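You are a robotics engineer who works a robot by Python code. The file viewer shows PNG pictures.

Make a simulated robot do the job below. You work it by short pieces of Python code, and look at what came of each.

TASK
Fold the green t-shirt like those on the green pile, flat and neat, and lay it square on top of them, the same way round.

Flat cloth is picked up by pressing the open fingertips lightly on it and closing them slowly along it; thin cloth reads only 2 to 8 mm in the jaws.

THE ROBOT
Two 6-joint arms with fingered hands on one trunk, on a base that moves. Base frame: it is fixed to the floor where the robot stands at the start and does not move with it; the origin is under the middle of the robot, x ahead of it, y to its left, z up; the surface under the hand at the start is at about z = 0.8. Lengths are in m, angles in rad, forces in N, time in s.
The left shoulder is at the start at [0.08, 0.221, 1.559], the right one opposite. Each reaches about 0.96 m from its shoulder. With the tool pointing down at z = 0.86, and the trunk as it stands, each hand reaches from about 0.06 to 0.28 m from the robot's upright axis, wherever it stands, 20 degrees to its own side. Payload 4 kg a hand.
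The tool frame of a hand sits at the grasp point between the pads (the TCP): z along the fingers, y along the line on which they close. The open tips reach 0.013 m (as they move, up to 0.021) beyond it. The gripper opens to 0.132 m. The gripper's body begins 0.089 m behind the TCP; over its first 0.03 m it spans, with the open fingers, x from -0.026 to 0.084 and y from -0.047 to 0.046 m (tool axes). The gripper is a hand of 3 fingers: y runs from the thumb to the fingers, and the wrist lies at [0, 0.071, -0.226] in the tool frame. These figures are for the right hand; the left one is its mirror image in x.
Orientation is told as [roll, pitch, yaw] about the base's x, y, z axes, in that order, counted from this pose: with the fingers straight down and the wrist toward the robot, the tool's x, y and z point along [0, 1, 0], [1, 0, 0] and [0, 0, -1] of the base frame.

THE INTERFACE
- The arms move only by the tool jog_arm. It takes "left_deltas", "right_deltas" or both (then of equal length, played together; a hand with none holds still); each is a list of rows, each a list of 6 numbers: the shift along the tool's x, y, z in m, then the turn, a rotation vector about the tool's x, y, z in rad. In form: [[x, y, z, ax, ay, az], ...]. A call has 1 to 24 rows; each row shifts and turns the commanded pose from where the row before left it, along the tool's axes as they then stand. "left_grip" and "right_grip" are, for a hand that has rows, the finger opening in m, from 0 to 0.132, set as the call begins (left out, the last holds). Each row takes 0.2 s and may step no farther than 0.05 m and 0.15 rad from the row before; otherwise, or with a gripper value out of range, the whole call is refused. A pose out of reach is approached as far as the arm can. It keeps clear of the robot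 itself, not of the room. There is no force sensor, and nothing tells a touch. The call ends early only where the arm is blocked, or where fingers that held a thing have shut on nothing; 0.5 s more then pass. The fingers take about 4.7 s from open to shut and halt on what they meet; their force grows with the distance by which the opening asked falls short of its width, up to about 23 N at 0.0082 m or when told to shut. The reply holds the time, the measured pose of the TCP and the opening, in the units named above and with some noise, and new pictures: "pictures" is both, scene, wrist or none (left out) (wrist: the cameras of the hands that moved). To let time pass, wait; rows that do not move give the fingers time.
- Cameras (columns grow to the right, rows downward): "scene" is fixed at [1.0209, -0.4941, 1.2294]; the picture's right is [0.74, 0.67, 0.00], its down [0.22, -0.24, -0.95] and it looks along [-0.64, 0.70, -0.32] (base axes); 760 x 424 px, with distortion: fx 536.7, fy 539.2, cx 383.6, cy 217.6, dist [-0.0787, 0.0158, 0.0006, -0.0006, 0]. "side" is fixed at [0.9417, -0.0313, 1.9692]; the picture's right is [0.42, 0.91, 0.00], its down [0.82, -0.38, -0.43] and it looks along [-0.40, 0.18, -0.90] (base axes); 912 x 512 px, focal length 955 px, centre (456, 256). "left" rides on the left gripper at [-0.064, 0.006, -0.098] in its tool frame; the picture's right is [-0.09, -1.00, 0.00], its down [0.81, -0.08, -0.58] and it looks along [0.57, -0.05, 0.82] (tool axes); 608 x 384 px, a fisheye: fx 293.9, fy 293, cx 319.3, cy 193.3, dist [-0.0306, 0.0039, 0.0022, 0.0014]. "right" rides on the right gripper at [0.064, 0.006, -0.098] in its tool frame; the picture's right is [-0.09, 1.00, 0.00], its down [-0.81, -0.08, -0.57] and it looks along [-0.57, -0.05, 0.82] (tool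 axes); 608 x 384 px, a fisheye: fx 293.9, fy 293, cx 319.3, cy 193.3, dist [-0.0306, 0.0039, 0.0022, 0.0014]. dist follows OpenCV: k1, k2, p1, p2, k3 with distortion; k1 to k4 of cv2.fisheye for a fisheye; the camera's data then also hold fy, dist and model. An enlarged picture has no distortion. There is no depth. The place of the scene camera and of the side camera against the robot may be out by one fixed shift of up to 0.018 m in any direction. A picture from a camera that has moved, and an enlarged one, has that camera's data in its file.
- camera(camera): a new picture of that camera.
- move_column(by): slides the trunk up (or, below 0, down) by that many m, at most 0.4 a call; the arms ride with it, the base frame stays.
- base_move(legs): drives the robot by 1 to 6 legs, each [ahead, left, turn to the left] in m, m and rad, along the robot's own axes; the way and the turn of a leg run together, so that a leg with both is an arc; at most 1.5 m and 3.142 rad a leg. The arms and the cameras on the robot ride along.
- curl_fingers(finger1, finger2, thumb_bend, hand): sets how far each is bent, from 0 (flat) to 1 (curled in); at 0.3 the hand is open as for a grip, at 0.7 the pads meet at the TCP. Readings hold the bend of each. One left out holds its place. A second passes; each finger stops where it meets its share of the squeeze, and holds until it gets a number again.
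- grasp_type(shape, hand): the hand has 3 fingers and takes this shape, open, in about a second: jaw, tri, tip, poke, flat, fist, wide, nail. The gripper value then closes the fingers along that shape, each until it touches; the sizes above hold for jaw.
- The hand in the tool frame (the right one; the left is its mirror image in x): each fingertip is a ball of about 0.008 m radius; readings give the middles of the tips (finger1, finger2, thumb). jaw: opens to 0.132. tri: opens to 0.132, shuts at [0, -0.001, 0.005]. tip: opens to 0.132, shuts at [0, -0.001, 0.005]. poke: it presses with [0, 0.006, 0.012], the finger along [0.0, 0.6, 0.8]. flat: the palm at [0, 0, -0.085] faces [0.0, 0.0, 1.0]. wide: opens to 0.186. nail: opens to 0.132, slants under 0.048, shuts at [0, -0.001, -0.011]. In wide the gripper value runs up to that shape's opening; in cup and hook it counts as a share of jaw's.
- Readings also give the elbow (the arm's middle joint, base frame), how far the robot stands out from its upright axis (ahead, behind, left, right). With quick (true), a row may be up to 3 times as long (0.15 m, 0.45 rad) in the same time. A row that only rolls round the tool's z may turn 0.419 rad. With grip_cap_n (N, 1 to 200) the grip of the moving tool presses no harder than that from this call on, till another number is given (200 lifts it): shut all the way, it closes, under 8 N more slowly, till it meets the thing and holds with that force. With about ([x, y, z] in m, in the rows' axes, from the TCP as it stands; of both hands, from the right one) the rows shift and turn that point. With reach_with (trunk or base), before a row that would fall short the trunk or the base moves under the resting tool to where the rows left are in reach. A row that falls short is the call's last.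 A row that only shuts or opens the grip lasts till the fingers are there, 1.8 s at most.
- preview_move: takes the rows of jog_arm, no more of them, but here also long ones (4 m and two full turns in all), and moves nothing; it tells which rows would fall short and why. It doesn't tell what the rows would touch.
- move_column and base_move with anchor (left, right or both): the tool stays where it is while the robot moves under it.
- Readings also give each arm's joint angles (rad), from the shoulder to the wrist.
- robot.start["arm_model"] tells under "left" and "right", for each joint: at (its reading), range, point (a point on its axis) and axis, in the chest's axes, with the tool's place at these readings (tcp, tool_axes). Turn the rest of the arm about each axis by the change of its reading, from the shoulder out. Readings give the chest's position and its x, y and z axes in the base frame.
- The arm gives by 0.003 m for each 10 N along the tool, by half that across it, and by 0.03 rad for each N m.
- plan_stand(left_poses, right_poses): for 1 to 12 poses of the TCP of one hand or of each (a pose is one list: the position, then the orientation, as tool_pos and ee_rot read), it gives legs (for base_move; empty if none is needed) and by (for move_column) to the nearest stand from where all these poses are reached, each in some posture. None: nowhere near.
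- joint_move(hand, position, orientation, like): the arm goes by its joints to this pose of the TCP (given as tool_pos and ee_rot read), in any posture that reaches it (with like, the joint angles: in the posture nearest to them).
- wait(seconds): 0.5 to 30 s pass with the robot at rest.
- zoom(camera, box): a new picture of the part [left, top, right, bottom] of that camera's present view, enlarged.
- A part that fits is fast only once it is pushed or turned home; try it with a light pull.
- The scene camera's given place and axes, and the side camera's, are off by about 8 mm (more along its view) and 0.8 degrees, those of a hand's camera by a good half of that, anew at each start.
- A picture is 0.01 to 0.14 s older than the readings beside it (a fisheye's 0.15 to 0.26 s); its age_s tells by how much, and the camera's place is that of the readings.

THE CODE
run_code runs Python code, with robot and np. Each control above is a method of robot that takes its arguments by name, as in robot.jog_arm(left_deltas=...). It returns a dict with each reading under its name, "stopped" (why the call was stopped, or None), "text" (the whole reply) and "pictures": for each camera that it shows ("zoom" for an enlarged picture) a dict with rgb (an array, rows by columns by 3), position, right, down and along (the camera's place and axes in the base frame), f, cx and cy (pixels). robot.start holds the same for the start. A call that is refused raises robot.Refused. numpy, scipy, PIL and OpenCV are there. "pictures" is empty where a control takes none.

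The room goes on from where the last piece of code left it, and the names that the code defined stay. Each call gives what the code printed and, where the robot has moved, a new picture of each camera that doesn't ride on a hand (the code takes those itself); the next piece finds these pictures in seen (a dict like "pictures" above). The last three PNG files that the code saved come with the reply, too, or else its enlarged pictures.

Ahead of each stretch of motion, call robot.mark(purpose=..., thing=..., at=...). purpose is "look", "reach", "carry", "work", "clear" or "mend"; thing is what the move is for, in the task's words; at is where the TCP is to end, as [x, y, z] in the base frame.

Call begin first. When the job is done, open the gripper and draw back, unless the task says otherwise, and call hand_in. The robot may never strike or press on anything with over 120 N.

Request:
begin()

```text
The code runs in /workdir/runs/start0.
time_s: 0.0
left_tool_pos: [0.6003, 0.2207, 0.9428]
left_ee_rot: [0.0, 0.002, 0.0]
left_grip_width: 0.1319
left_shape: jaw
left_bend: [0.3, 0.3, 0.3]
left_fingertips: [[-0.0115, 0.0741, 0.0051], [0.0121, 0.0746, 0.0046], [-0.0005, -0.075, 0.0047]]
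left_joint angles: [0.0, 0.675, 0.0, 0.653, 0.0, -2.023, 0.0]
left_elbow: [0.344, 0.221, 1.29]
right_tool_pos: [0.6008, -0.221, 0.9432]
right_ee_rot: [-0.002, 0.0, 0.0]
right_grip_width: 0.1319
right_shape: jaw
right_bend: [0.3, 0.3, 0.3]
right_fingertips: [[0.0126, 0.0737, 0.0046], [-0.0122, 0.0743, 0.0044], [-0.0003, -0.0755, 0.0036]]
right_joint angles: [0.0, 0.675, 0.0, 0.653, -0.002, -2.025, 0.0]
right_elbow: [0.344, -0.221, 1.29]
trunk travel left (down, up): [-0.811, 0.029]
robot x, y, heading: [-0.0022, -0.0018, 0.002]
stands out: [0.73, 0.29, 0.29, 0.29]
chest position: [0.0056, 0.0, 1.5586]
chest axes: [[1.0, 0.0, -0.0036], [0.0, 1.0, 0.0], [0.0036, 0.0, 1.0]]
at 0 s; pictures: scene, side
```

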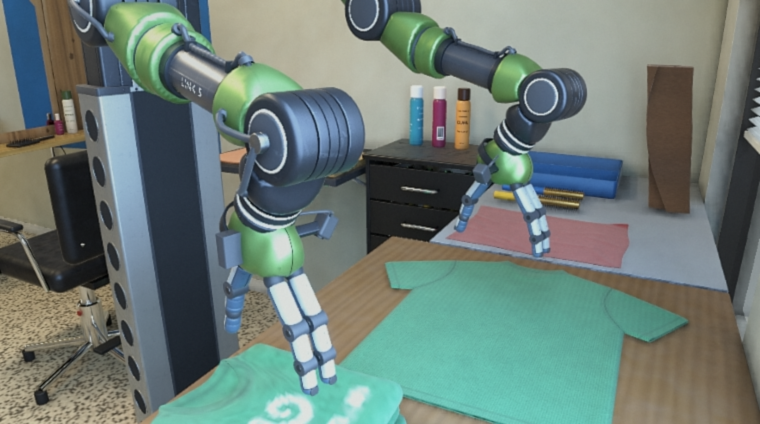

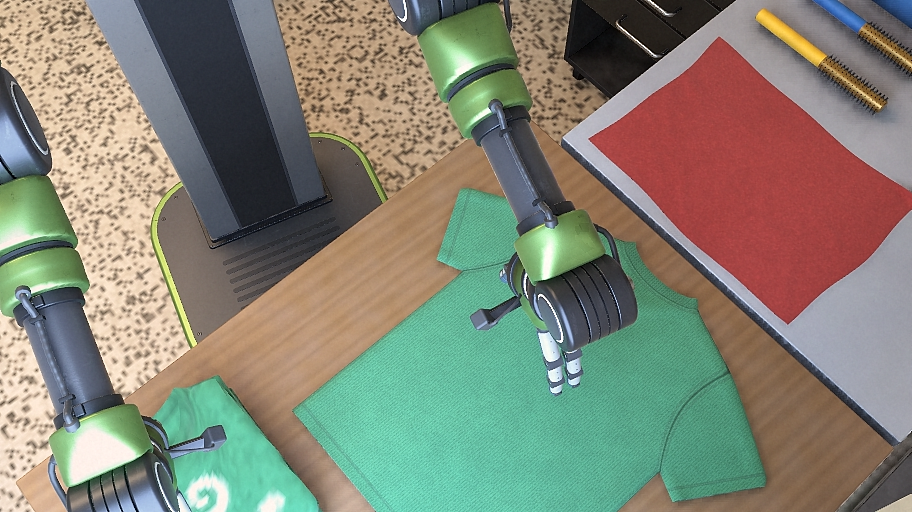

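```python
from PIL import Image
import json
print(robot.start.keys())
P={}
for c in ['left','right','scene','side']:
    r=robot.camera(camera=c)
    p=r['pictures'][c]; P[c]=p
    print(c,{k:v for k,v in p.items() if k!='rgb'})
    Image.fromarray(p['rgb']).resize((p['rgb'].shape[1]*2,p['rgb'].shape[0]*2),Image.LANCZOS).save(f's0_{c}.png') if c in('left','right') else None
print(robot.start['arm_model'])
print(robot.start['text'])
```

```text
dict_keys(['stopped', 'text', 'time_s', 'left_tool_pos', 'left_ee_rot', 'left_grip_width', 'left_shape', 'left_bend', 'left_fingertips', 'left_joint angles', 'left_elbow', 'right_tool_pos', 'right_ee_rot', 'right_grip_width', 'right_shape', 'right_bend', 'right_fingertips', 'right_joint angles', 'right_elbow', 'trunk travel left (down, up)', 'robot x, y, heading', 'stands out', 'chest position', 'chest axes', 'pictures', 'arm_model'])
left {'position': array([0.6071, 0.1572, 1.0401]), 'right': array([-9.958e-01, -9.160e-02,  6.000e-04]), 'down': array([-0.0746,  0.8145,  0.5754]), 'along': array([-0.0532,  0.5729, -0.8179]), 'f': 293.9, 'cx': 319.3, 'cy': 193.3, 'fy': 293.0, 'dist': array([-0.0306,  0.0039,  0.0022,  0.0014]), 'model': 'fisheye', 'age_s': 0.209}
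right {'position': array([ 0.6071, -0.1567,  1.0406]), 'right': array([ 0.9956, -0.0929,  0.    ]), 'down': array([-0.0759, -0.814 ,  0.5758]), 'along': array([-0.0534, -0.5733, -0.8176]), 'f': 293.9, 'cx': 319.3, 'cy': 193.3, 'fy': 293.0, 'dist': array([-0.0306,  0.0039,  0.0022,  0.0014]), 'model': 'fisheye', 'age_s': 0.197}
scene {'position': array([ 1.0209, -0.4941,  1.2294]), 'right': array([0.7413, 0.6711, 0.    ]), 'down': array([ 0.2153, -0.2379, -0.9471]), 'along': array([-0.6356,  0.7022, -0.3208]), 'f': 536.7, 'cx': 383.6, 'cy': 217.6, 'fy': 539.2, 'dist': array([-0.0787,  0.0158,  0.0006, -0.0006,  0.    ]), 'model': 'radial', 'age_s': 0.096}
side {'position': array([ 0.9417, -0.0313,  1.9692]), 'right': array([0.4173, 0.9087, 0.    ]), 'down': array([ 0.8183, -0.3758, -0.435 ]), 'along': array([-0.3953,  0.1815, -0.9004]), 'f': 955.4, 'cx': 456.0, 'cy': 256.0, 'age_s': 0.06}
{'left': {'at': [-0.00035, 0.67562, 0.0, 0.6524, -0.00035, -2.02353, -0.00035], 'range': [[-1.8675, 1.8675], [-1.15192, 2.16421], [0.0, 0.0], [0.03491, 2.56563], [-2.86234, 2.86234], [-2.00713, 2.00713], [-3.00197, 3.00197]], 'point': [[0.074, 0.2208, 0.104], [0.0744, 0.2208, 0.0004], [0.1451, 0.2208, -0.0871], [0.3395, 0.2207, -0.2675], [0.4369, 0.2207, -0.3303], [0.6628, 0.2206, -0.3854], [0.6181, 0.2206, -0.4393]], 'axis': [[-0.0036, 0.0, 1.0], [-0.0004, -1.0, 0.0], [0.0, 0.0, 0.0], [-0.0004, -1.0, 0.0], [-0.9715, 0.0004, 0.2368], [-0.0005, -1.0, -0.0003], [0.638, -0.0005, 0.7701]], 'slides': [False, False, False, False, False, False, False], 'tcp': [0.5935, 0.2207, -0.6114], 'tool_axes': [[0.0007, 1.0, 0.0001], [1.0, -0.0007, 0.0063], [0.0063, 0.0001, -1.0]]}, 'right': {'at': [-0.00035, 0.67632, 0.0, 0.65293, -0.00122, -2.02388, 0.0], 'range': [[-1.8675, 1.8675], [-1.15192, 2.16421],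 [0.0, 0.0], [0.03491, 2.56563], [-2.86234, 2.86234], [-2.00713, 2.00713], [-3.00197, 3.00197]], 'point': [[0.074, -0.2208, 0.104], [0.0744, -0.2208, 0.0004], [0.1451, -0.2208, -0.0871], [0.3397, -0.2208, -0.2673], [0.4371, -0.2207, -0.33], [0.6631, -0.2207, -0.3849], [0.6185, -0.2208, -0.4388]], 'axis': [[0.0036, 0.0, -1.0], [0.0003, -1.0, 0.0], [0.0, 0.0, 0.0], [0.0003, -1.0, 0.0], [0.9718, 0.0003, -0.2358], [0.0006, -1.0, 0.0011], [-0.6373, -0.0012, -0.7706]], 'slides': [False, False, False, False, False, False, False], 'tcp': [0.594, -0.221, -0.611], 'tool_axes': [[-0.0006, 1.0, -0.0011], [1.0, 0.0006, 0.0071], [0.0071, -0.0011, -1.0]]}}
time_s: 0.0
left_tool_pos: [0.6003, 0.2207, 0.9428]
left_ee_rot: [0.0, 0.002, 0.0]
left_grip_width: 0.1319
left_shape: jaw
left_bend: [0.3, 0.3, 0.3]
left_fingertips: [[-0.0115, 0.0741, 0.0051], [0.0121, 0.0746, 0.0046], [-0.0005, -0.075, 0.0047]]
left_joint angles: [0.0, 0.675, 0.0, 0.653, 0.0, -2.023, 0.0]
left_elbow: [0.344, 0.221, 1.29]
right_tool_pos: [0.6008, -0.221, 0.9432]
right_ee_rot: [-0.002, 0.0, 0.0]
right_grip_width: 0.1319
right_shape: jaw
right_bend: [0.3, 0.3, 0.3]
right_fingertips: [[0.0126, 0.0737, 0.0046], [-0.0122, 0.0743, 0.0044], [-0.0003, -0.0755, 0.0036]]
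right_joint angles: [0.0, 0.675, 0.0, 0.653, -0.002, -2.025, 0.0]
right_elbow: [0.344, -0.221, 1.29]
trunk travel left (down, up): [-0.811, 0.029]
robot x, y, heading: [-0.0022, -0.0018, 0.002]
stands out: [0.73, 0.29, 0.29, 0.29]
chest position: [0.0056, 0.0, 1.5586]
chest axes: [[1.0, 0.0, -0.0036], [0.0, 1.0, 0.0], [0.0036, 0.0, 1.0]]
at 0 s; pictures: s0_left.png, s0_right.png
```

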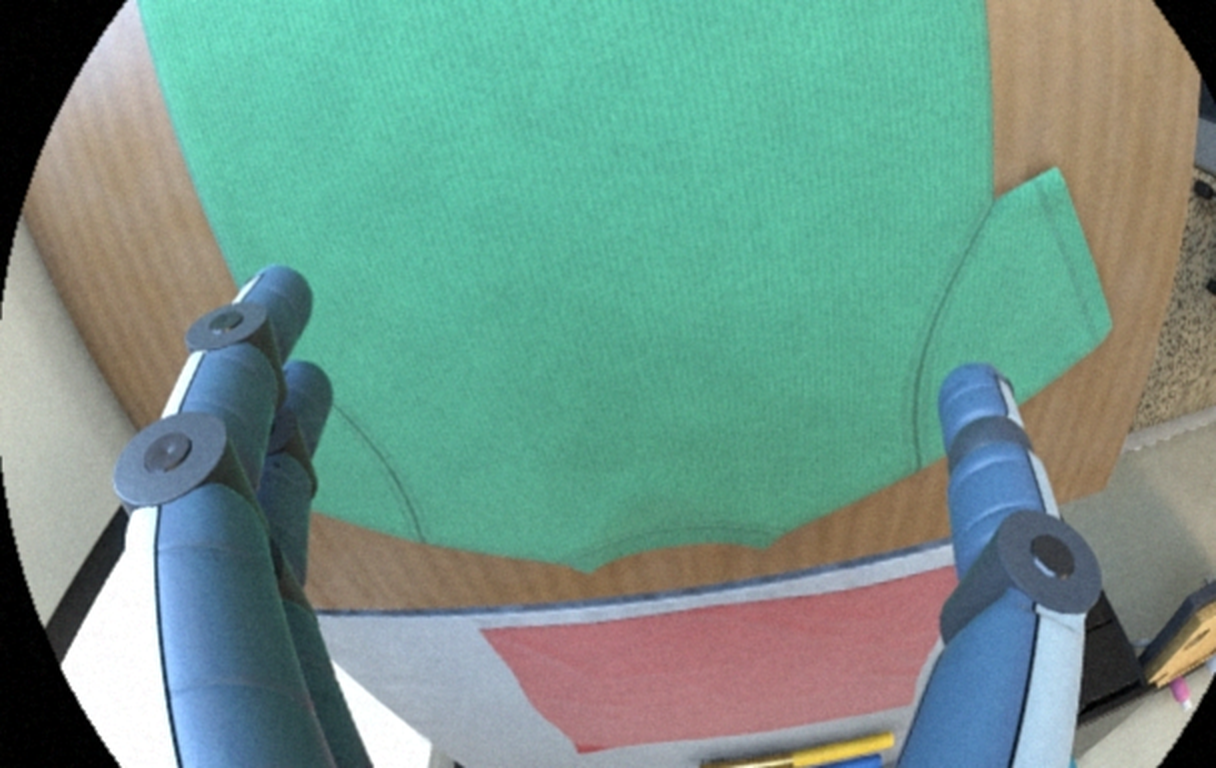

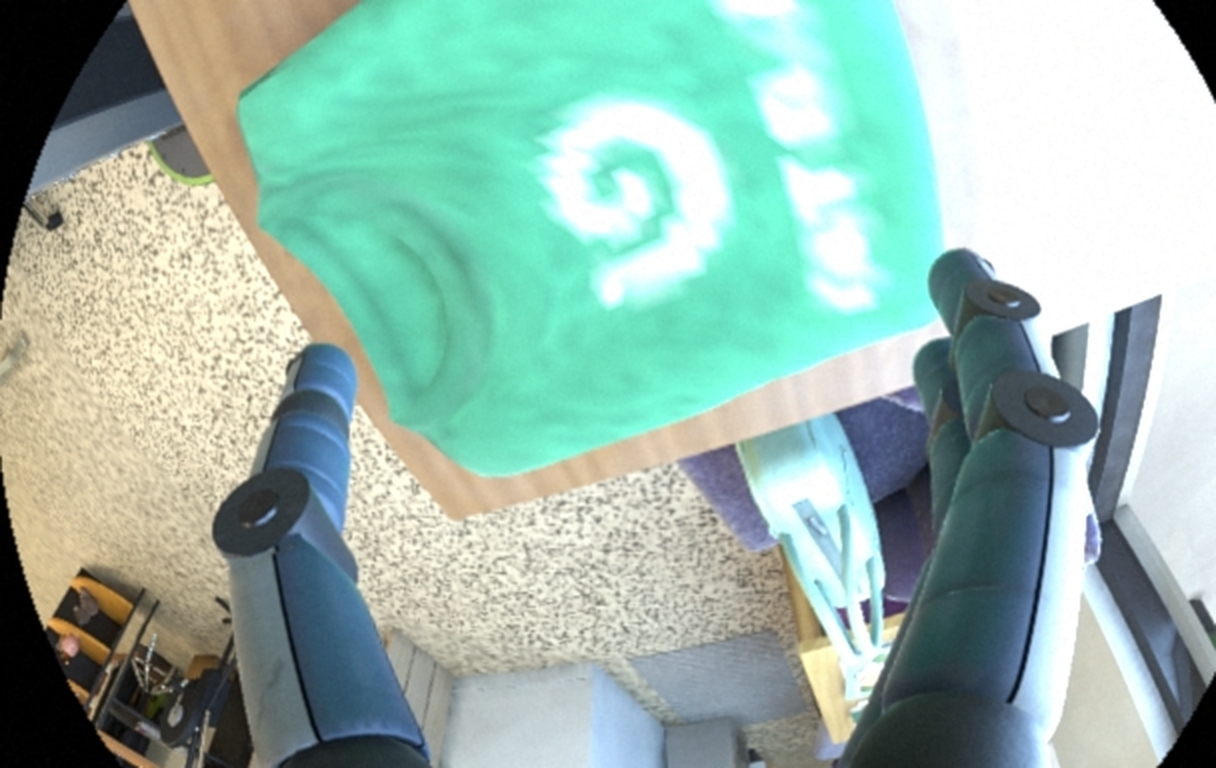

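```python
import cv2
def proj(p,X):
    X=np.asarray(X,float); d=X-p['position']
    x=d@p['right']; y=d@p['down']; z=d@p['along']
    m=p.get('model'); fx=p['f']; fy=p.get('fy',fx)
    if m=='fisheye':
        r=np.hypot(x,y)+1e-12; th=np.arctan2(r,z); k=p['dist']
        td=th*(1+k[0]*th**2+k[1]*th**4+k[2]*th**6+k[3]*th**8)
        u=td*x/r; v=td*y/r
        bad=th>1.45
    else:
        u=x/z; v=y/z; bad=z<=0.01
        if m=='radial':
            k1,k2,p1,p2,k3=p['dist']; r2=u*u+v*v; s=1+k1*r2+k2*r2**2+k3*r2**3
            bad=bad|(r2>1.5)
            u,v=u*s+2*p1*u*v+p2*(r2+2*u*u), v*s+p1*(r2+2*v*v)+2*p2*u*v
    U=np.where(bad,-1e4,fx*u+p['cx']); V=np.where(bad,-1e4,fy*v+p['cy'])
    return np.stack([U,V],-1)
def ray(p,u,v):
    fx=p['f']; fy=p.get('fy',fx); m=p.get('model')
    K=np.array([[fx,0,p['cx']],[0,fy,p['cy']],[0,0,1]])
    if m=='fisheye':
        a=(u-p['cx'])/fx; b=(v-p['cy'])/fy; td=np.hypot(a,b)+1e-12; th=td; k=p['dist']
        for i in range(30): th=td/(1+k[0]*th**2+k[1]*th**4+k[2]*th**6+k[3]*th**8)
        d=np.sin(th)*(a/td*p['right']+b/td*p['down'])+np.cos(th)*p['along']
    else:
        if m=='radial': a,b=cv2.undistortPoints(np.array([[[u,v]]],float),K,np.array(p['dist']))[0,0]
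        else: a=(u-p['cx'])/fx; b=(v-p['cy'])/fy
        d=a*p['right']+b*p['down']+p['along']
    return d/np.linalg.norm(d)
def hit(p,u,v,z=0.8):
    d=ray(p,u,v); return p['position']+d*(z-p['position'][2])/d[2]
def tri(obs):
    A=np.zeros((3,3)); b=np.zeros(3)
    for p,u,v in obs:
        d=ray(p,u,v); M=np.eye(3)-np.outer(d,d); A+=M; b+=M@p['position']
    X=np.linalg.solve(A,b)
    return X,[np.round(proj(p,X)-[u,v],1) for p,u,v in obs]
def ortho(p,z=0.8,xr=(0.25,1.1),yr=(-0.55,0.6),res=0.001,grid=0.05):
    # up = +x, left = +y
    xs=np.arange(xr[1],xr[0],-res); ys=np.arange(yr[1],yr[0],-res)
    Xg,Yg=np.meshgrid(xs,ys,indexing='ij')
    uv=proj(p,np.stack([Xg,Yg,np.full_like(Xg,z)],-1)).astype(np.float32)
    im=cv2.remap(np.ascontiguousarray(p['rgb']),uv[...,0],uv[...,1],cv2.INTER_CUBIC)
    if grid:
        ov=im.copy()
        for x in np.arange(np.ceil(xr[0]/grid)*grid,xr[1],grid):
            r=int(round((xr[1]-x)/res)); cv2.line(ov,(0,r),(im.shape[1],r),(255,255,255),1)
        for y in np.arange(np.ceil(yr[0]/grid)*grid,yr[1],grid):
            c=int(round((yr[1]-y)/res)); cv2.line(ov,(c,0),(c,im.shape[0]),(255,255,255),1)
        im=cv2.addWeighted(im,0.75,ov,0.25,0)
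        for x in np.arange(np.ceil(xr[0]/grid)*grid,xr[1],grid):
            r=int(round((xr[1]-x)/res)); cv2.putText(im,f'{x:.2f}',(2,r-2),0,0.4,(255,255,0),1)
        for y in np.arange(np.ceil(yr[0]/grid)*grid,yr[1],grid):
            c=int(round((yr[1]-y)/res)); cv2.putText(im,f'{y:.2f}',(c-15,12),0,0.4,(255,255,0),1)
    return im
def save(im,n): Image.fromarray(im).save(n)
save(ortho(P['side']),'o_side.png'); save(ortho(P['scene']),'o_scene.png')
a=ortho(P['left']); b=ortho(P['right'],z=0.83); a[:,650:]=b[:,650:]; save(a,'o_hands.png')
```

```text
at 0 s; pictures: o_side.png, o_scene.png, o_hands.png
```

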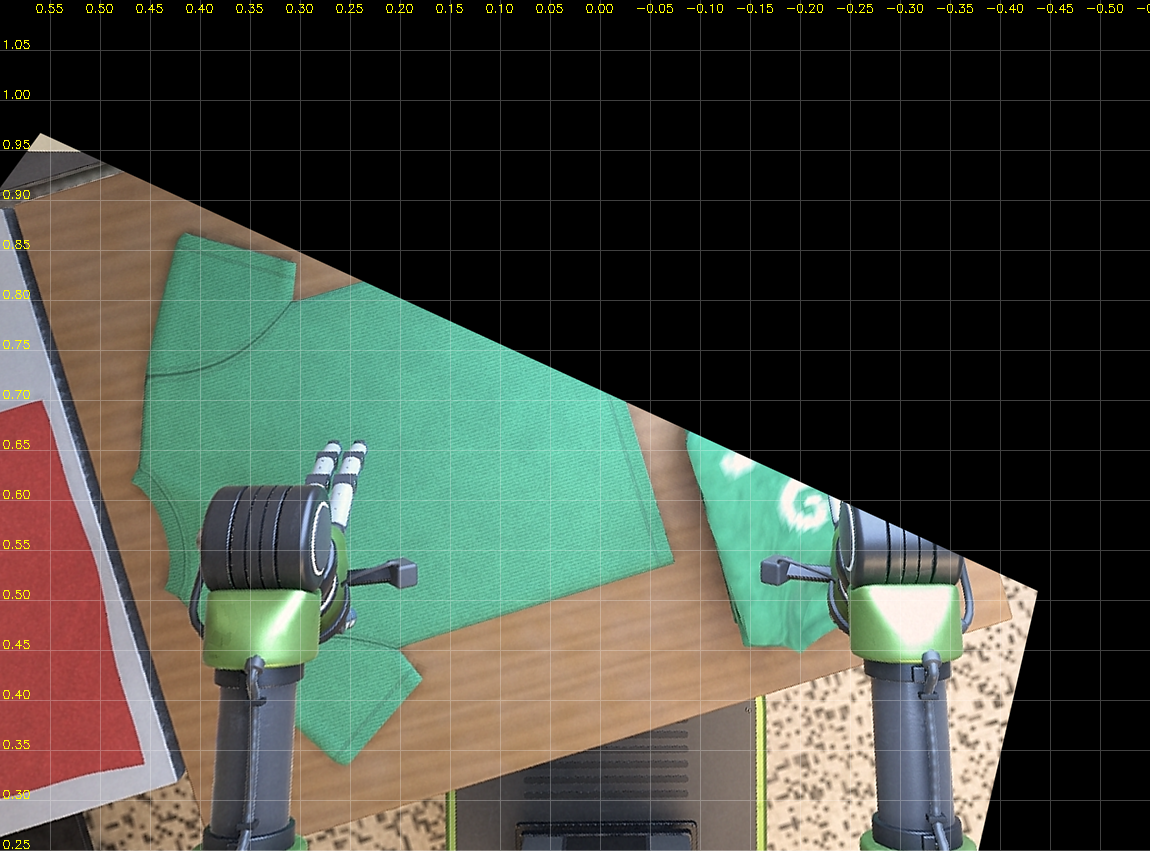

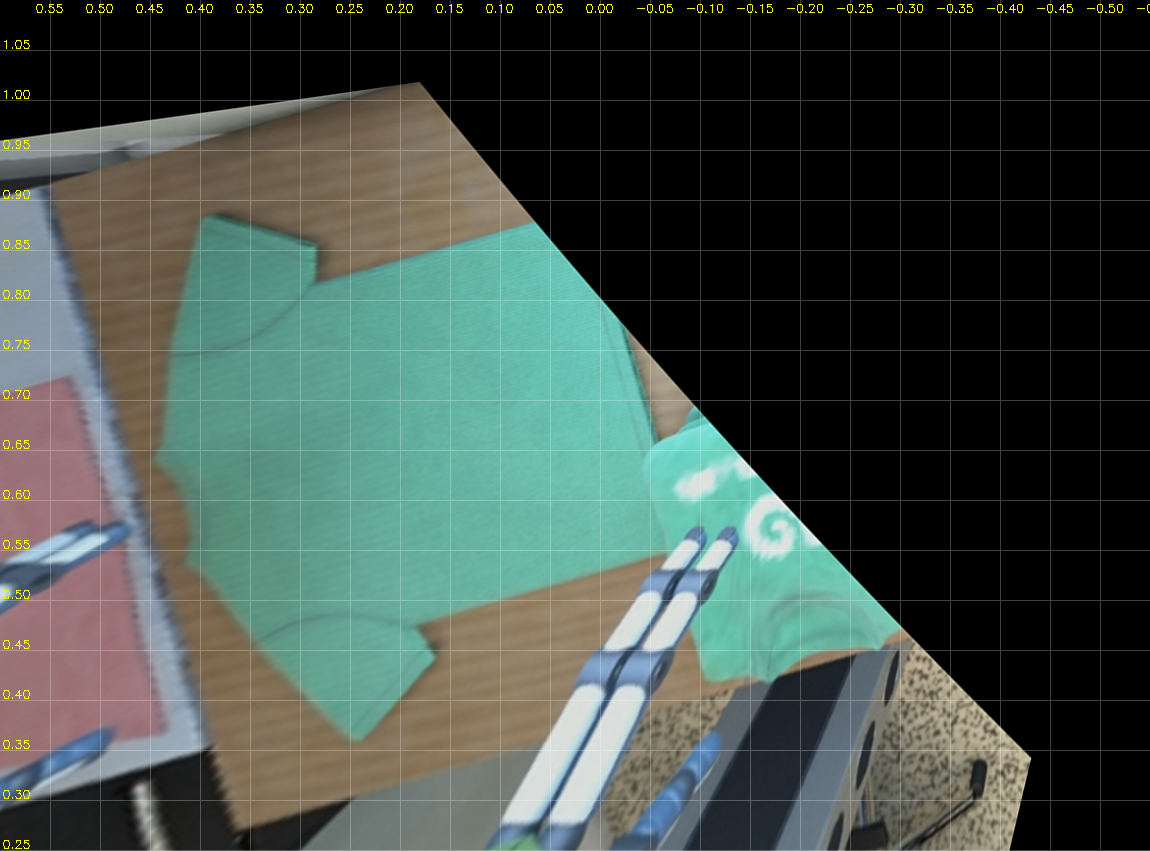

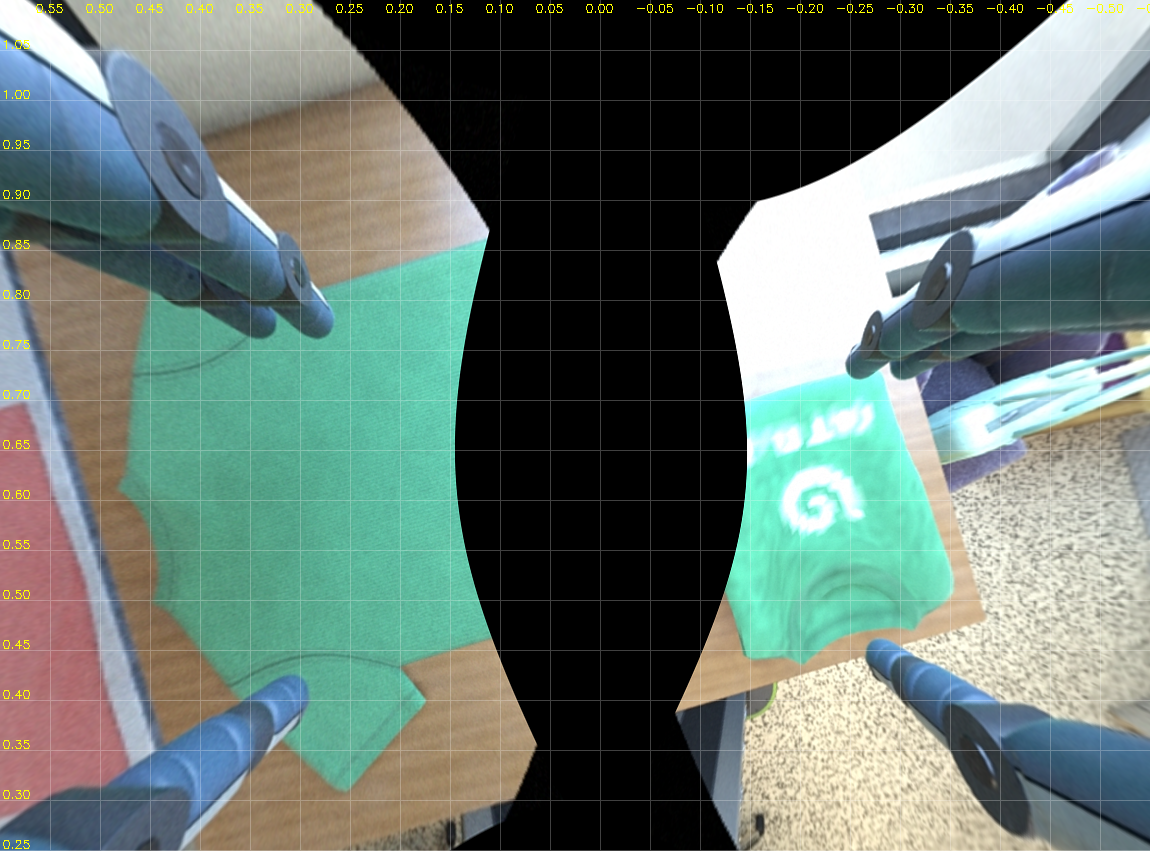

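```python
Z={}
for n,(c,b) in {'a':('scene',[140,320,430,424]),'b':('side',[120,360,340,512]),'c':('right',[100,0,500,280])}.items():
    r=robot.zoom(camera=c,box=b); Z[n]=r['pictures']['zoom']; print({k:v for k,v in Z[n].items() if k!='rgb'},Z[n]['rgb'].shape)
    save(Z[n]['rgb'],f'z_{n}.png')
```

```text
{'position': array([ 1.0209, -0.4941,  1.2294]), 'right': array([0.7413, 0.6711, 0.    ]), 'down': array([ 0.2153, -0.2379, -0.9471]), 'along': array([-0.6356,  0.7022, -0.3208]), 'f': 1373.7, 'cx': 639.6, 'cy': -163.5, 'age_s': 0.096} (422, 760, 3)
{'position': array([ 0.9417, -0.0313,  1.9692]), 'right': array([0.4173, 0.9087, 0.    ]), 'down': array([ 0.8183, -0.3758, -0.435 ]), 'along': array([-0.3953,  0.1815, -0.9004]), 'f': 3218.2, 'cx': 1217.3, 'cy': -350.3, 'age_s': 0.06} (512, 912, 3)
{'position': array([ 0.6071, -0.1567,  1.0406]), 'right': array([ 0.9956, -0.0929,  0.    ]), 'down': array([-0.0759, -0.814 ,  0.5758]), 'along': array([-0.0534, -0.5733, -0.8176]), 'f': 287.2, 'cx': 350.0, 'cy': 402.2, 'age_s': 0.197} (608, 608, 3)
at 0 s; pictures: z_a.png, z_b.png, z_c.png
```

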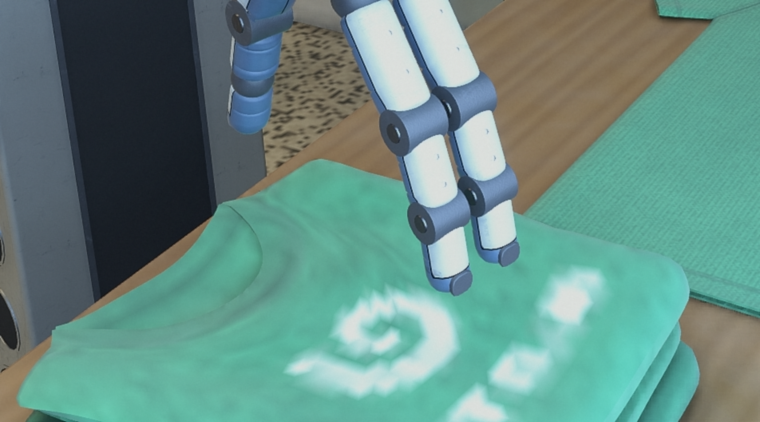

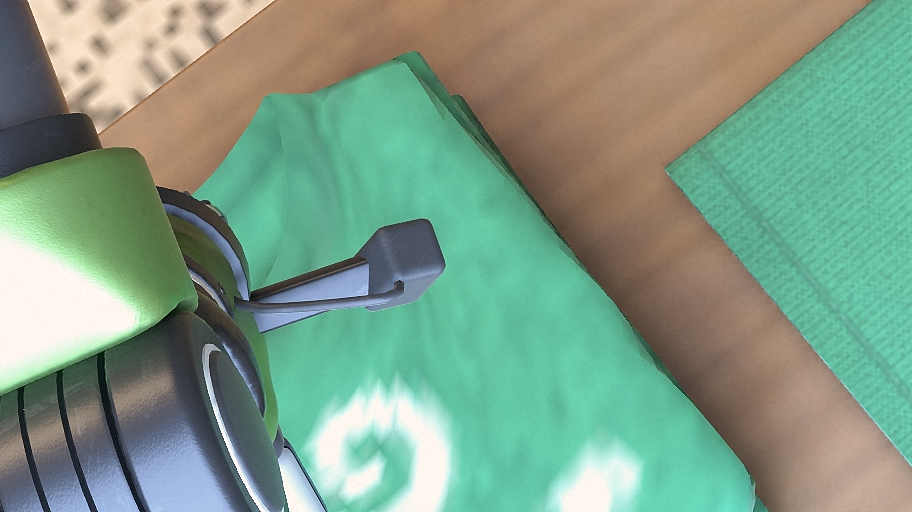

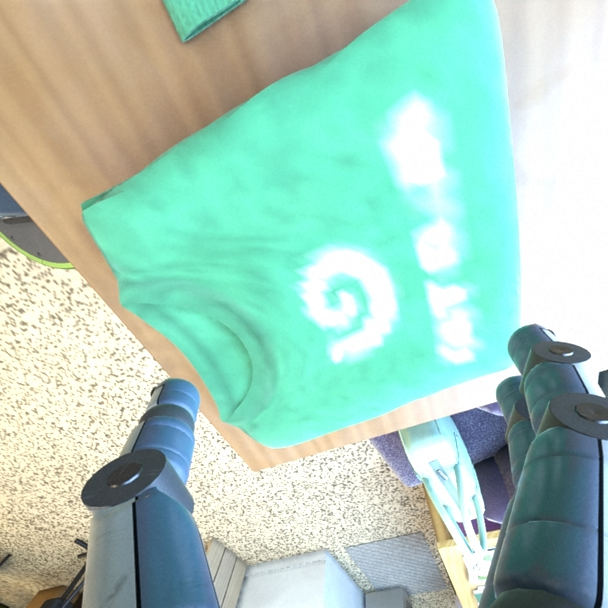

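```python
for n,(c,b) in {'d':('right',[200,0,608,200]),'e':('left',[0,0,608,384]),'f':('scene',[330,340,480,424])}.items():
    r=robot.zoom(camera=c,box=b); Z[n]=r['pictures']['zoom']; print({k:v for k,v in Z[n].items() if k!='rgb'},Z[n]['rgb'].shape)
    save(Z[n]['rgb'],f'z_{n}.png')
```

```text
{'position': array([ 0.6071, -0.1567,  1.0406]), 'right': array([ 0.9956, -0.0929,  0.    ]), 'down': array([-0.0759, -0.814 ,  0.5758]), 'along': array([-0.0534, -0.5733, -0.8176]), 'f': 227.6, 'cx': 119.7, 'cy': 488.0, 'age_s': 0.197} (608, 608, 3)
{'position': array([0.6071, 0.1572, 1.0401]), 'right': array([-9.958e-01, -9.160e-02,  6.000e-04]), 'down': array([-0.0746,  0.8145,  0.5754]), 'along': array([-0.0532,  0.5729, -0.8179]), 'f': 141.8, 'cx': 303.8, 'cy': 303.8, 'age_s': 0.209} (608, 608, 3)
{'position': array([ 1.0209, -0.4941,  1.2294]), 'right': array([0.7413, 0.6711, 0.    ]), 'down': array([ 0.2153, -0.2379, -0.9471]), 'along': array([-0.6356,  0.7022, -0.3208]), 'f': 2634.2, 'cx': 272.8, 'cy': -600.5, 'age_s': 0.096} (422, 760, 3)
at 0 s; pictures: z_d.png, z_e.png, z_f.png
```

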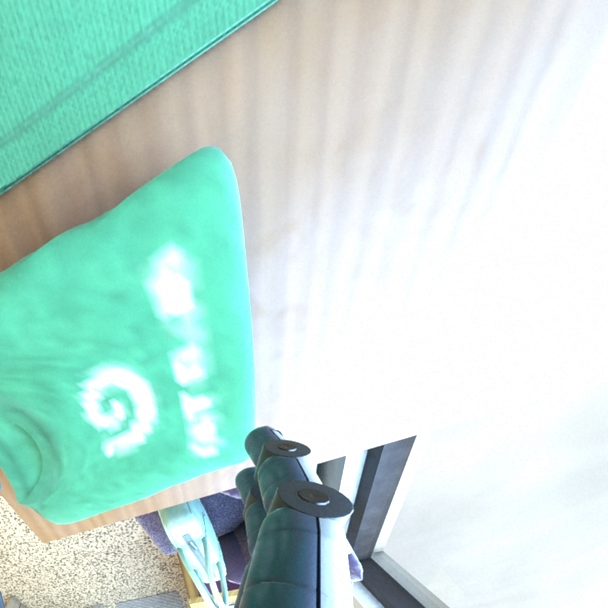

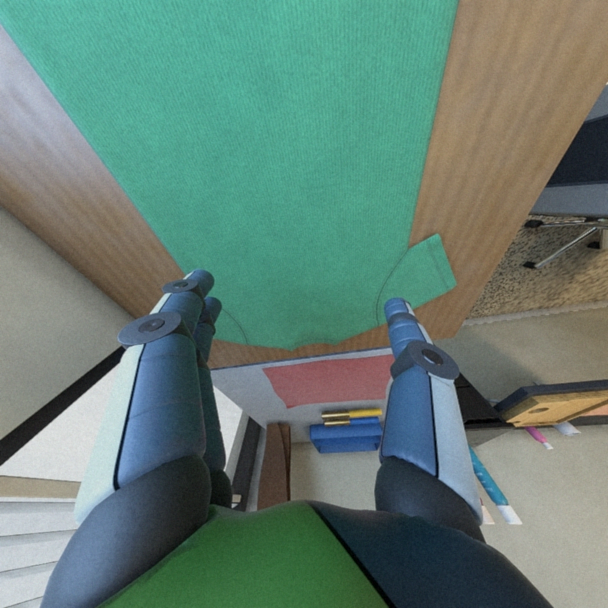

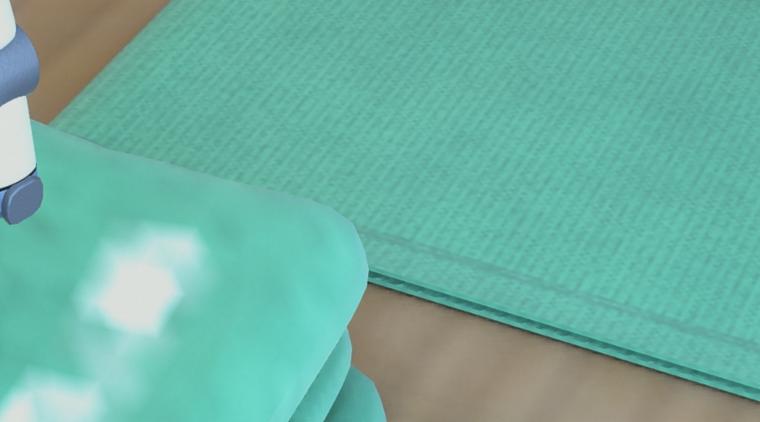

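```python
def zoom(c,b,n=None):
    r=robot.zoom(camera=c,box=[int(v) for v in b]); p=r['pictures']['zoom']
    if n: Z[n]=p; save(p['rgb'],f'z_{n}.png')
    return p
zoom('scene',[370,200,570,312],'g'); zoom('scene',[530,250,730,362],'h'); zoom('side',[410,160,810,512],'i')
for n in 'ghi': print({k:v for k,v in Z[n].items() if k in('f','cx','cy')})
```

```text
{'f': 2005.5, 'cx': 52.7, 'cy': 66.2}
{'f': 1917.6, 'cx': -526.6, 'cy': -113.9}
{'f': 1389.7, 'cx': 248.7, 'cy': 139.6}
at 0 s; pictures: z_g.png, z_h.png, z_i.png
```

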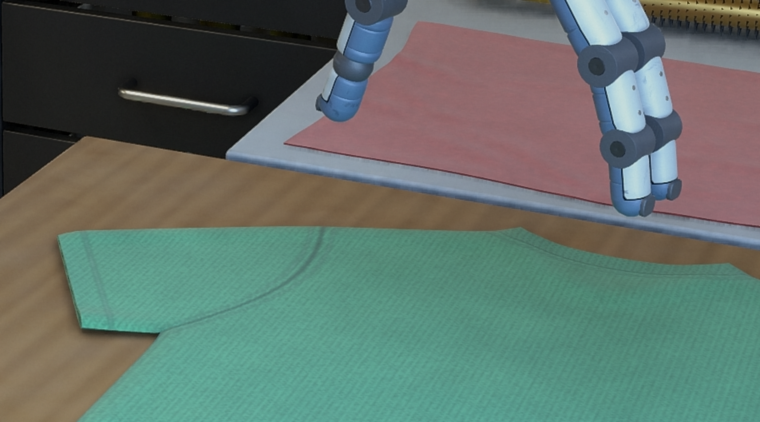

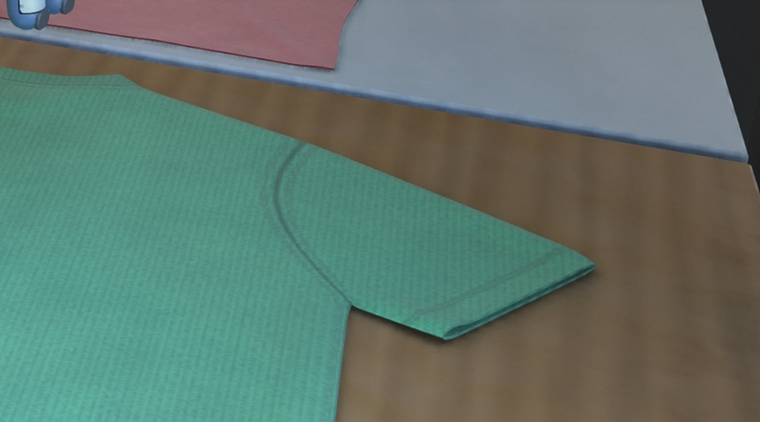

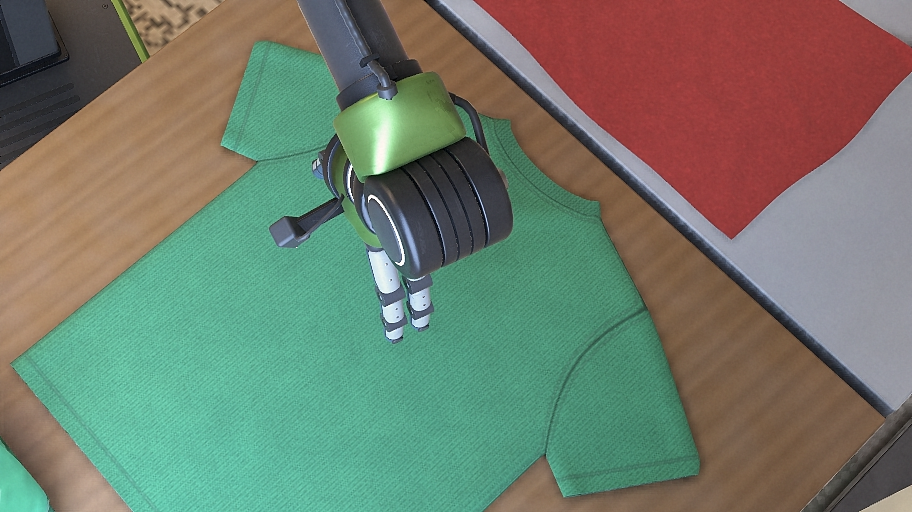

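```python
from scipy.optimize import least_squares
from scipy.spatial.transform import Rotation as Rot
def h2(u,v): return ((u+.5)/2-.5,(v+.5)/2-.5)
R0=np.array([[0,1,0],[1,0,0],[0,0,-1.]]).T
def Rof(rpy): return Rot.from_euler('xyz',rpy).as_matrix()@R0
obs=[]
def add(cam,p,d):
    for k,uv in d.items(): obs.append((cam,p,k,np.array(uv,float)))
add('scene',Z['g'],dict(A=(59,236),B=(81,328),C=(160,333),K=(323,227),I=(521,228),H=(731,264),Lt=(340,104),Lf1=(629,198),R1=(284,144),R2=(417,22)))
add('scene',Z['h'],dict(H=(121,75),J=(306,143),G=(596,265),F=(446,337),E=(351,304),R3=(335,69)))
add('side',Z['i'],dict(A=(256,41),B=(221,145),C=(257,161),D=(11,364),I=(510,120),H=(599,202),J=(647,308),G=(699,474),F=(564,497),E=(546,455),R3=(732,239),Lf1=(394,333),Lf2=(421,321)))
add('side',P['side'],dict(R1=(589,139),R2=(719,37)))
add('left',P['left'],{k:h2(*v) for k,v in dict(A=(1112,326),B=(1058,167),C=(994,200),K=(919,469),I=(768,548),H=(590,573),J=(424,543),R3=(481,630),Lt=(972,397),Lf1=(281,297),Lf2=(303,390)).items()})
add('right',Z['c'],dict(D=(184,42),p1=(121,305),p2=(226,425),p3=(83,208),sp=(341,297)))
add('right',P['right'],{k:h2(*v) for k,v in dict(Rt=(324,376),Rf1=(961,280)).items()})
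add('side',Z['b'],dict(D=(667,169),p1=(267,95),p3=(398,60),sp=(360,462)))
add('scene',Z['a'],dict(p1=(219,205),p2=(55,326),p3=(318,159),sp=(378,335),Rt=(248,115),Rf2=(446,272),Rf1=(494,243)))
st=robot.start; known={}
for s,h in (('L','left'),('R','right')):
    for n,t in zip(('f1','f2','t'),st[h+'_fingertips']): known[s+n]=np.array(st[h+'_tool_pos'])+Rof(st[h+'_ee_rot'])@t
print(known)
cams=['scene','side','left','right']
names=sorted({o[2] for o in obs}-set(known))
def corr(p,c):
    q=dict(p); R=Rot.from_rotvec(c[3:]).as_matrix(); q['position']=p['position']+c[:3]
    for k in('right','down','along'): q[k]=R@p[k]
    return q
X0=np.array([tri([(o[1],*o[3]) for o in obs if o[2]==n])[0] for n in names])
def res(x):
    C=dict(zip(cams,x[:24].reshape(4,6))); X=dict(zip(names,x[25:].reshape(-1,3))); X.update(known); r=[]
    for c,p,k,uv in obs:
        sig={'scene':2.0,'side':1.2,'left':1.0,'right':1.2}[c]*(2.5 if k in known or k in('sp','p3') else 1)
        r+=list((proj(corr(p,C[c]),X[k])-uv)/sig)
    for c in cams:
        s=(0.008,0.012) if c in('scene','side') else (0.003,0.006)
        r+=list(C[c][:3]/s[0])+list(C[c][3:]/s[1])
    for k in 'ABCDEFGHIJK': r.append((X[k][2]-x[24])/0.0015)
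    return np.array(r)
sol=least_squares(res,np.r_[np.zeros(24),0.8,X0.ravel()],loss='soft_l1')
CC=dict(zip(cams,sol.x[:24].reshape(4,6))); XX=dict(zip(names,sol.x[25:].reshape(-1,3)))
np.set_printoptions(precision=4,suppress=True,linewidth=150)
print(CC); print('z',sol.x[24]); 
for k,v in XX.items(): print(k,v)
print(np.round(res(sol.x)[:2*len(obs)].reshape(-1,2),1).tolist())
```

```text
{'Lf1': array([0.67438965, 0.2092    , 0.93755181]), 'Lf2': array([0.67489065, 0.2328    , 0.93805081]), 'Lt': array([0.52529075, 0.2202    , 0.93825001]), 'Rf1': array([ 0.6745    , -0.20840923,  0.93857481]), 'Rf2': array([ 0.6751    , -0.23320878,  0.93882441]), 'Rt': array([ 0.5253    , -0.2213072 ,  0.93960061])}
{'scene': array([-0.0102,  0.0038,  0.0132, -0.0002,  0.0054,  0.0128]), 'side': array([-0.0016,  0.0032,  0.0135, -0.0079,  0.0068, -0.0029]), 'left': array([-0.0011,  0.0018, -0.0079, -0.0006,  0.0032, -0.0025]), 'right': array([ 0.0008, -0.0007,  0.0037,  0.0029, -0.0014,  0.0034])}
z 0.8042776501045308
A [0.3214 0.253  0.8047]
B [0.4085 0.1759 0.8053]
C [0.4387 0.2006 0.8039]
D [ 0.5244 -0.0784  0.8035]
E [0.7907 0.3052 0.8041]
F [0.8292 0.3016 0.8053]
G [0.8594 0.4138 0.8041]
H [0.6093 0.4672 0.8042]
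I [0.501  0.4351 0.804 ]
J [0.7161 0.4521 0.8041]
K [0.4211 0.363  0.8041]
R1 [0.3233 0.4579 0.8019]
R2 [0.2449 0.7268 0.8026]
R3 [0.692  0.5581 0.8029]
p1 [ 0.4523 -0.1999  0.8509]
p2 [ 0.4906 -0.3014  0.8574]
p3 [ 0.4642 -0.1498  0.8594]
sp [ 0.5965 -0.2095  0.8557]
[[-0.7, 0.2], [-0.0, 0.2], [0.0, -0.0], [0.6, 0.1], [-1.1, -0.1], [-0.2, -0.1], [-0.1, 0.4], [0.6, 0.2], [0.2, 0.0], [0.2, 0.1], [0.3, 0.1], [0.3, -0.6], [0.2, -0.0], [-1.0, 0.3], [0.7, 0.0], [-0.3, -0.1], [-0.1, 0.6], [-0.3, -0.6], [0.9, 0.2], [-0.1, -0.0], [0.1, 0.0], [-0.1, -0.1], [-0.1, 0.5], [-0.2, -0.1], [1.0, 0.5], [-0.5, -0.5], [0.2, 0.1], [0.2, -0.4], [0.2, -0.4], [-0.2, -0.1], [-0.2, -0.2], [-0.3, 1.2], [-0.7, -0.0], [0.8, -0.3], [0.6, -0.1], [-1.1, 0.3], [-0.0, -0.0], [0.9, -0.2], [-0.2, -0.2], [-0.1, -0.7], [0.3, 0.1], [-0.2, 0.4], [-0.2, -0.3], [0.7, -0.3], [0.1, -0.1], [-0.3, 1.7], [-0.6, 1.6], [-0.4, 0.6], [0.3, -0.3], [-0.3, 0.2], [-0.3, -0.3], [1.1, 0.1], [0.4, 0.1], [0.4, -0.2], [-0.1, -0.1], [-0.2, -0.1], [0.3, 0.0], [-0.6, -0.2], [-0.2, 0.1], [0.4, -0.2]]
at 0 s; pictures: none, as the robot has not moved
```

```python
print('shirt axis',np.degrees(np.arctan2(*(XX['E']-XX['C'])[[1,0]])),np.degrees(np.arctan2(*(XX['G']-XX['A'])[[1,0]])),np.degrees(np.arctan2(*(XX['C']-XX['D'])[[1,0]]))-90)
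TH=np.radians(16.8)
U=np.array([np.cos(TH),np.sin(TH),0]); V=np.array([-np.sin(TH),np.cos(TH),0]); W=np.array([0,0,1.])
def T2B(u,v,z): return u*U+v*V+z*W
def B2T(X): X=np.asarray(X); return np.array([X@U,X@V,X[2]])
for k,v in XX.items(): print(k,B2T(v))
def orthoT(p,z=0.804,ur=(0.3,1.05),vr=(-0.6,0.45),res=0.001,grid=0.05,cam=None):
    if cam: p=corr(p,CC[cam])
    us=np.arange(ur[1],ur[0],-res); vs=np.arange(vr[1],vr[0],-res)
    Ug,Vg=np.meshgrid(us,vs,indexing='ij')
    uv=proj(p,Ug[...,None]*U+Vg[...,None]*V+z*W).astype(np.float32)
    im=cv2.remap(np.ascontiguousarray(p['rgb']),uv[...,0],uv[...,1],cv2.INTER_CUBIC)
    if grid: im=gridT(im,ur,vr,res,grid)
    return im
def gridT(im,ur,vr,res,grid):
    ov=im.copy(); gu=np.arange(np.ceil(ur[0]/grid)*grid,ur[1],grid); gv=np.arange(np.ceil(vr[0]/grid)*grid,vr[1],grid)
    for x in gu:
        r=int(round((ur[1]-x)/res)); cv2.line(ov,(0,r),(im.shape[1],r),(255,255,255),1)
    for y in gv:
        c=int(round((vr[1]-y)/res)); cv2.line(ov,(c,0),(c,im.shape[0]),(255,255,255),1)
    im=cv2.addWeighted(im,0.78,ov,0.22,0)
    for x in gu: cv2.putText(im,f'{x:.2f}',(2,int(round((ur[1]-x)/res))-2),0,0.4,(255,0,0),1)
    for y in gv: cv2.putText(im,f'{y:.2f}',(int(round((vr[1]-y)/res))-15,12),0,0.4,(255,0,0),1)
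    return im
save(orthoT(P['side'],cam='side'),'o1.png')
kw=dict(z=0.856,ur=(0.33,0.73),vr=(-0.56,-0.2),res=0.0006,grid=0.02)
a=orthoT(Z['c'],cam='right',**{**kw,'grid':0}); b=orthoT(Z['d'],cam='right',**{**kw,'grid':0}); m=(a.sum(2)==0); a[m]=b[m]
a=(255*(a/255.)**2).astype(np.uint8)
save(np.hstack([gridT(a,kw['ur'],kw['vr'],kw['res'],0.05),orthoT(P['side'],cam='side',**{**kw,'grid':0.05})]),'o2.png')
save(orthoT(Z['d'],cam='right',z=0.802),'o3.png')
```

```text
shirt axis 16.55561667112487 16.64166362273056 17.066320772687774
A [0.3809 0.1493 0.8047]
B [0.4419 0.0503 0.8053]
C [0.478  0.0652 0.8039]
D [ 0.4793 -0.2266  0.8035]
E [0.8451 0.0637 0.8041]
F [0.881  0.049  0.8053]
G [0.9423 0.1477 0.8041]
H [0.7184 0.2711 0.8042]
I [0.6054 0.2717 0.804 ]
J [0.8163 0.2259 0.8041]
K [0.5081 0.2258 0.8041]
R1 [0.4419 0.3449 0.8019]
R2 [0.4445 0.6249 0.8026]
R3 [0.8237 0.3343 0.8029]
p1 [ 0.3752 -0.3221  0.8509]
p2 [ 0.3826 -0.4304  0.8574]
p3 [ 0.4011 -0.2776  0.8594]
sp [ 0.5105 -0.373   0.8557]
at 0 s; pictures: o1.png, o2.png, o3.png
```

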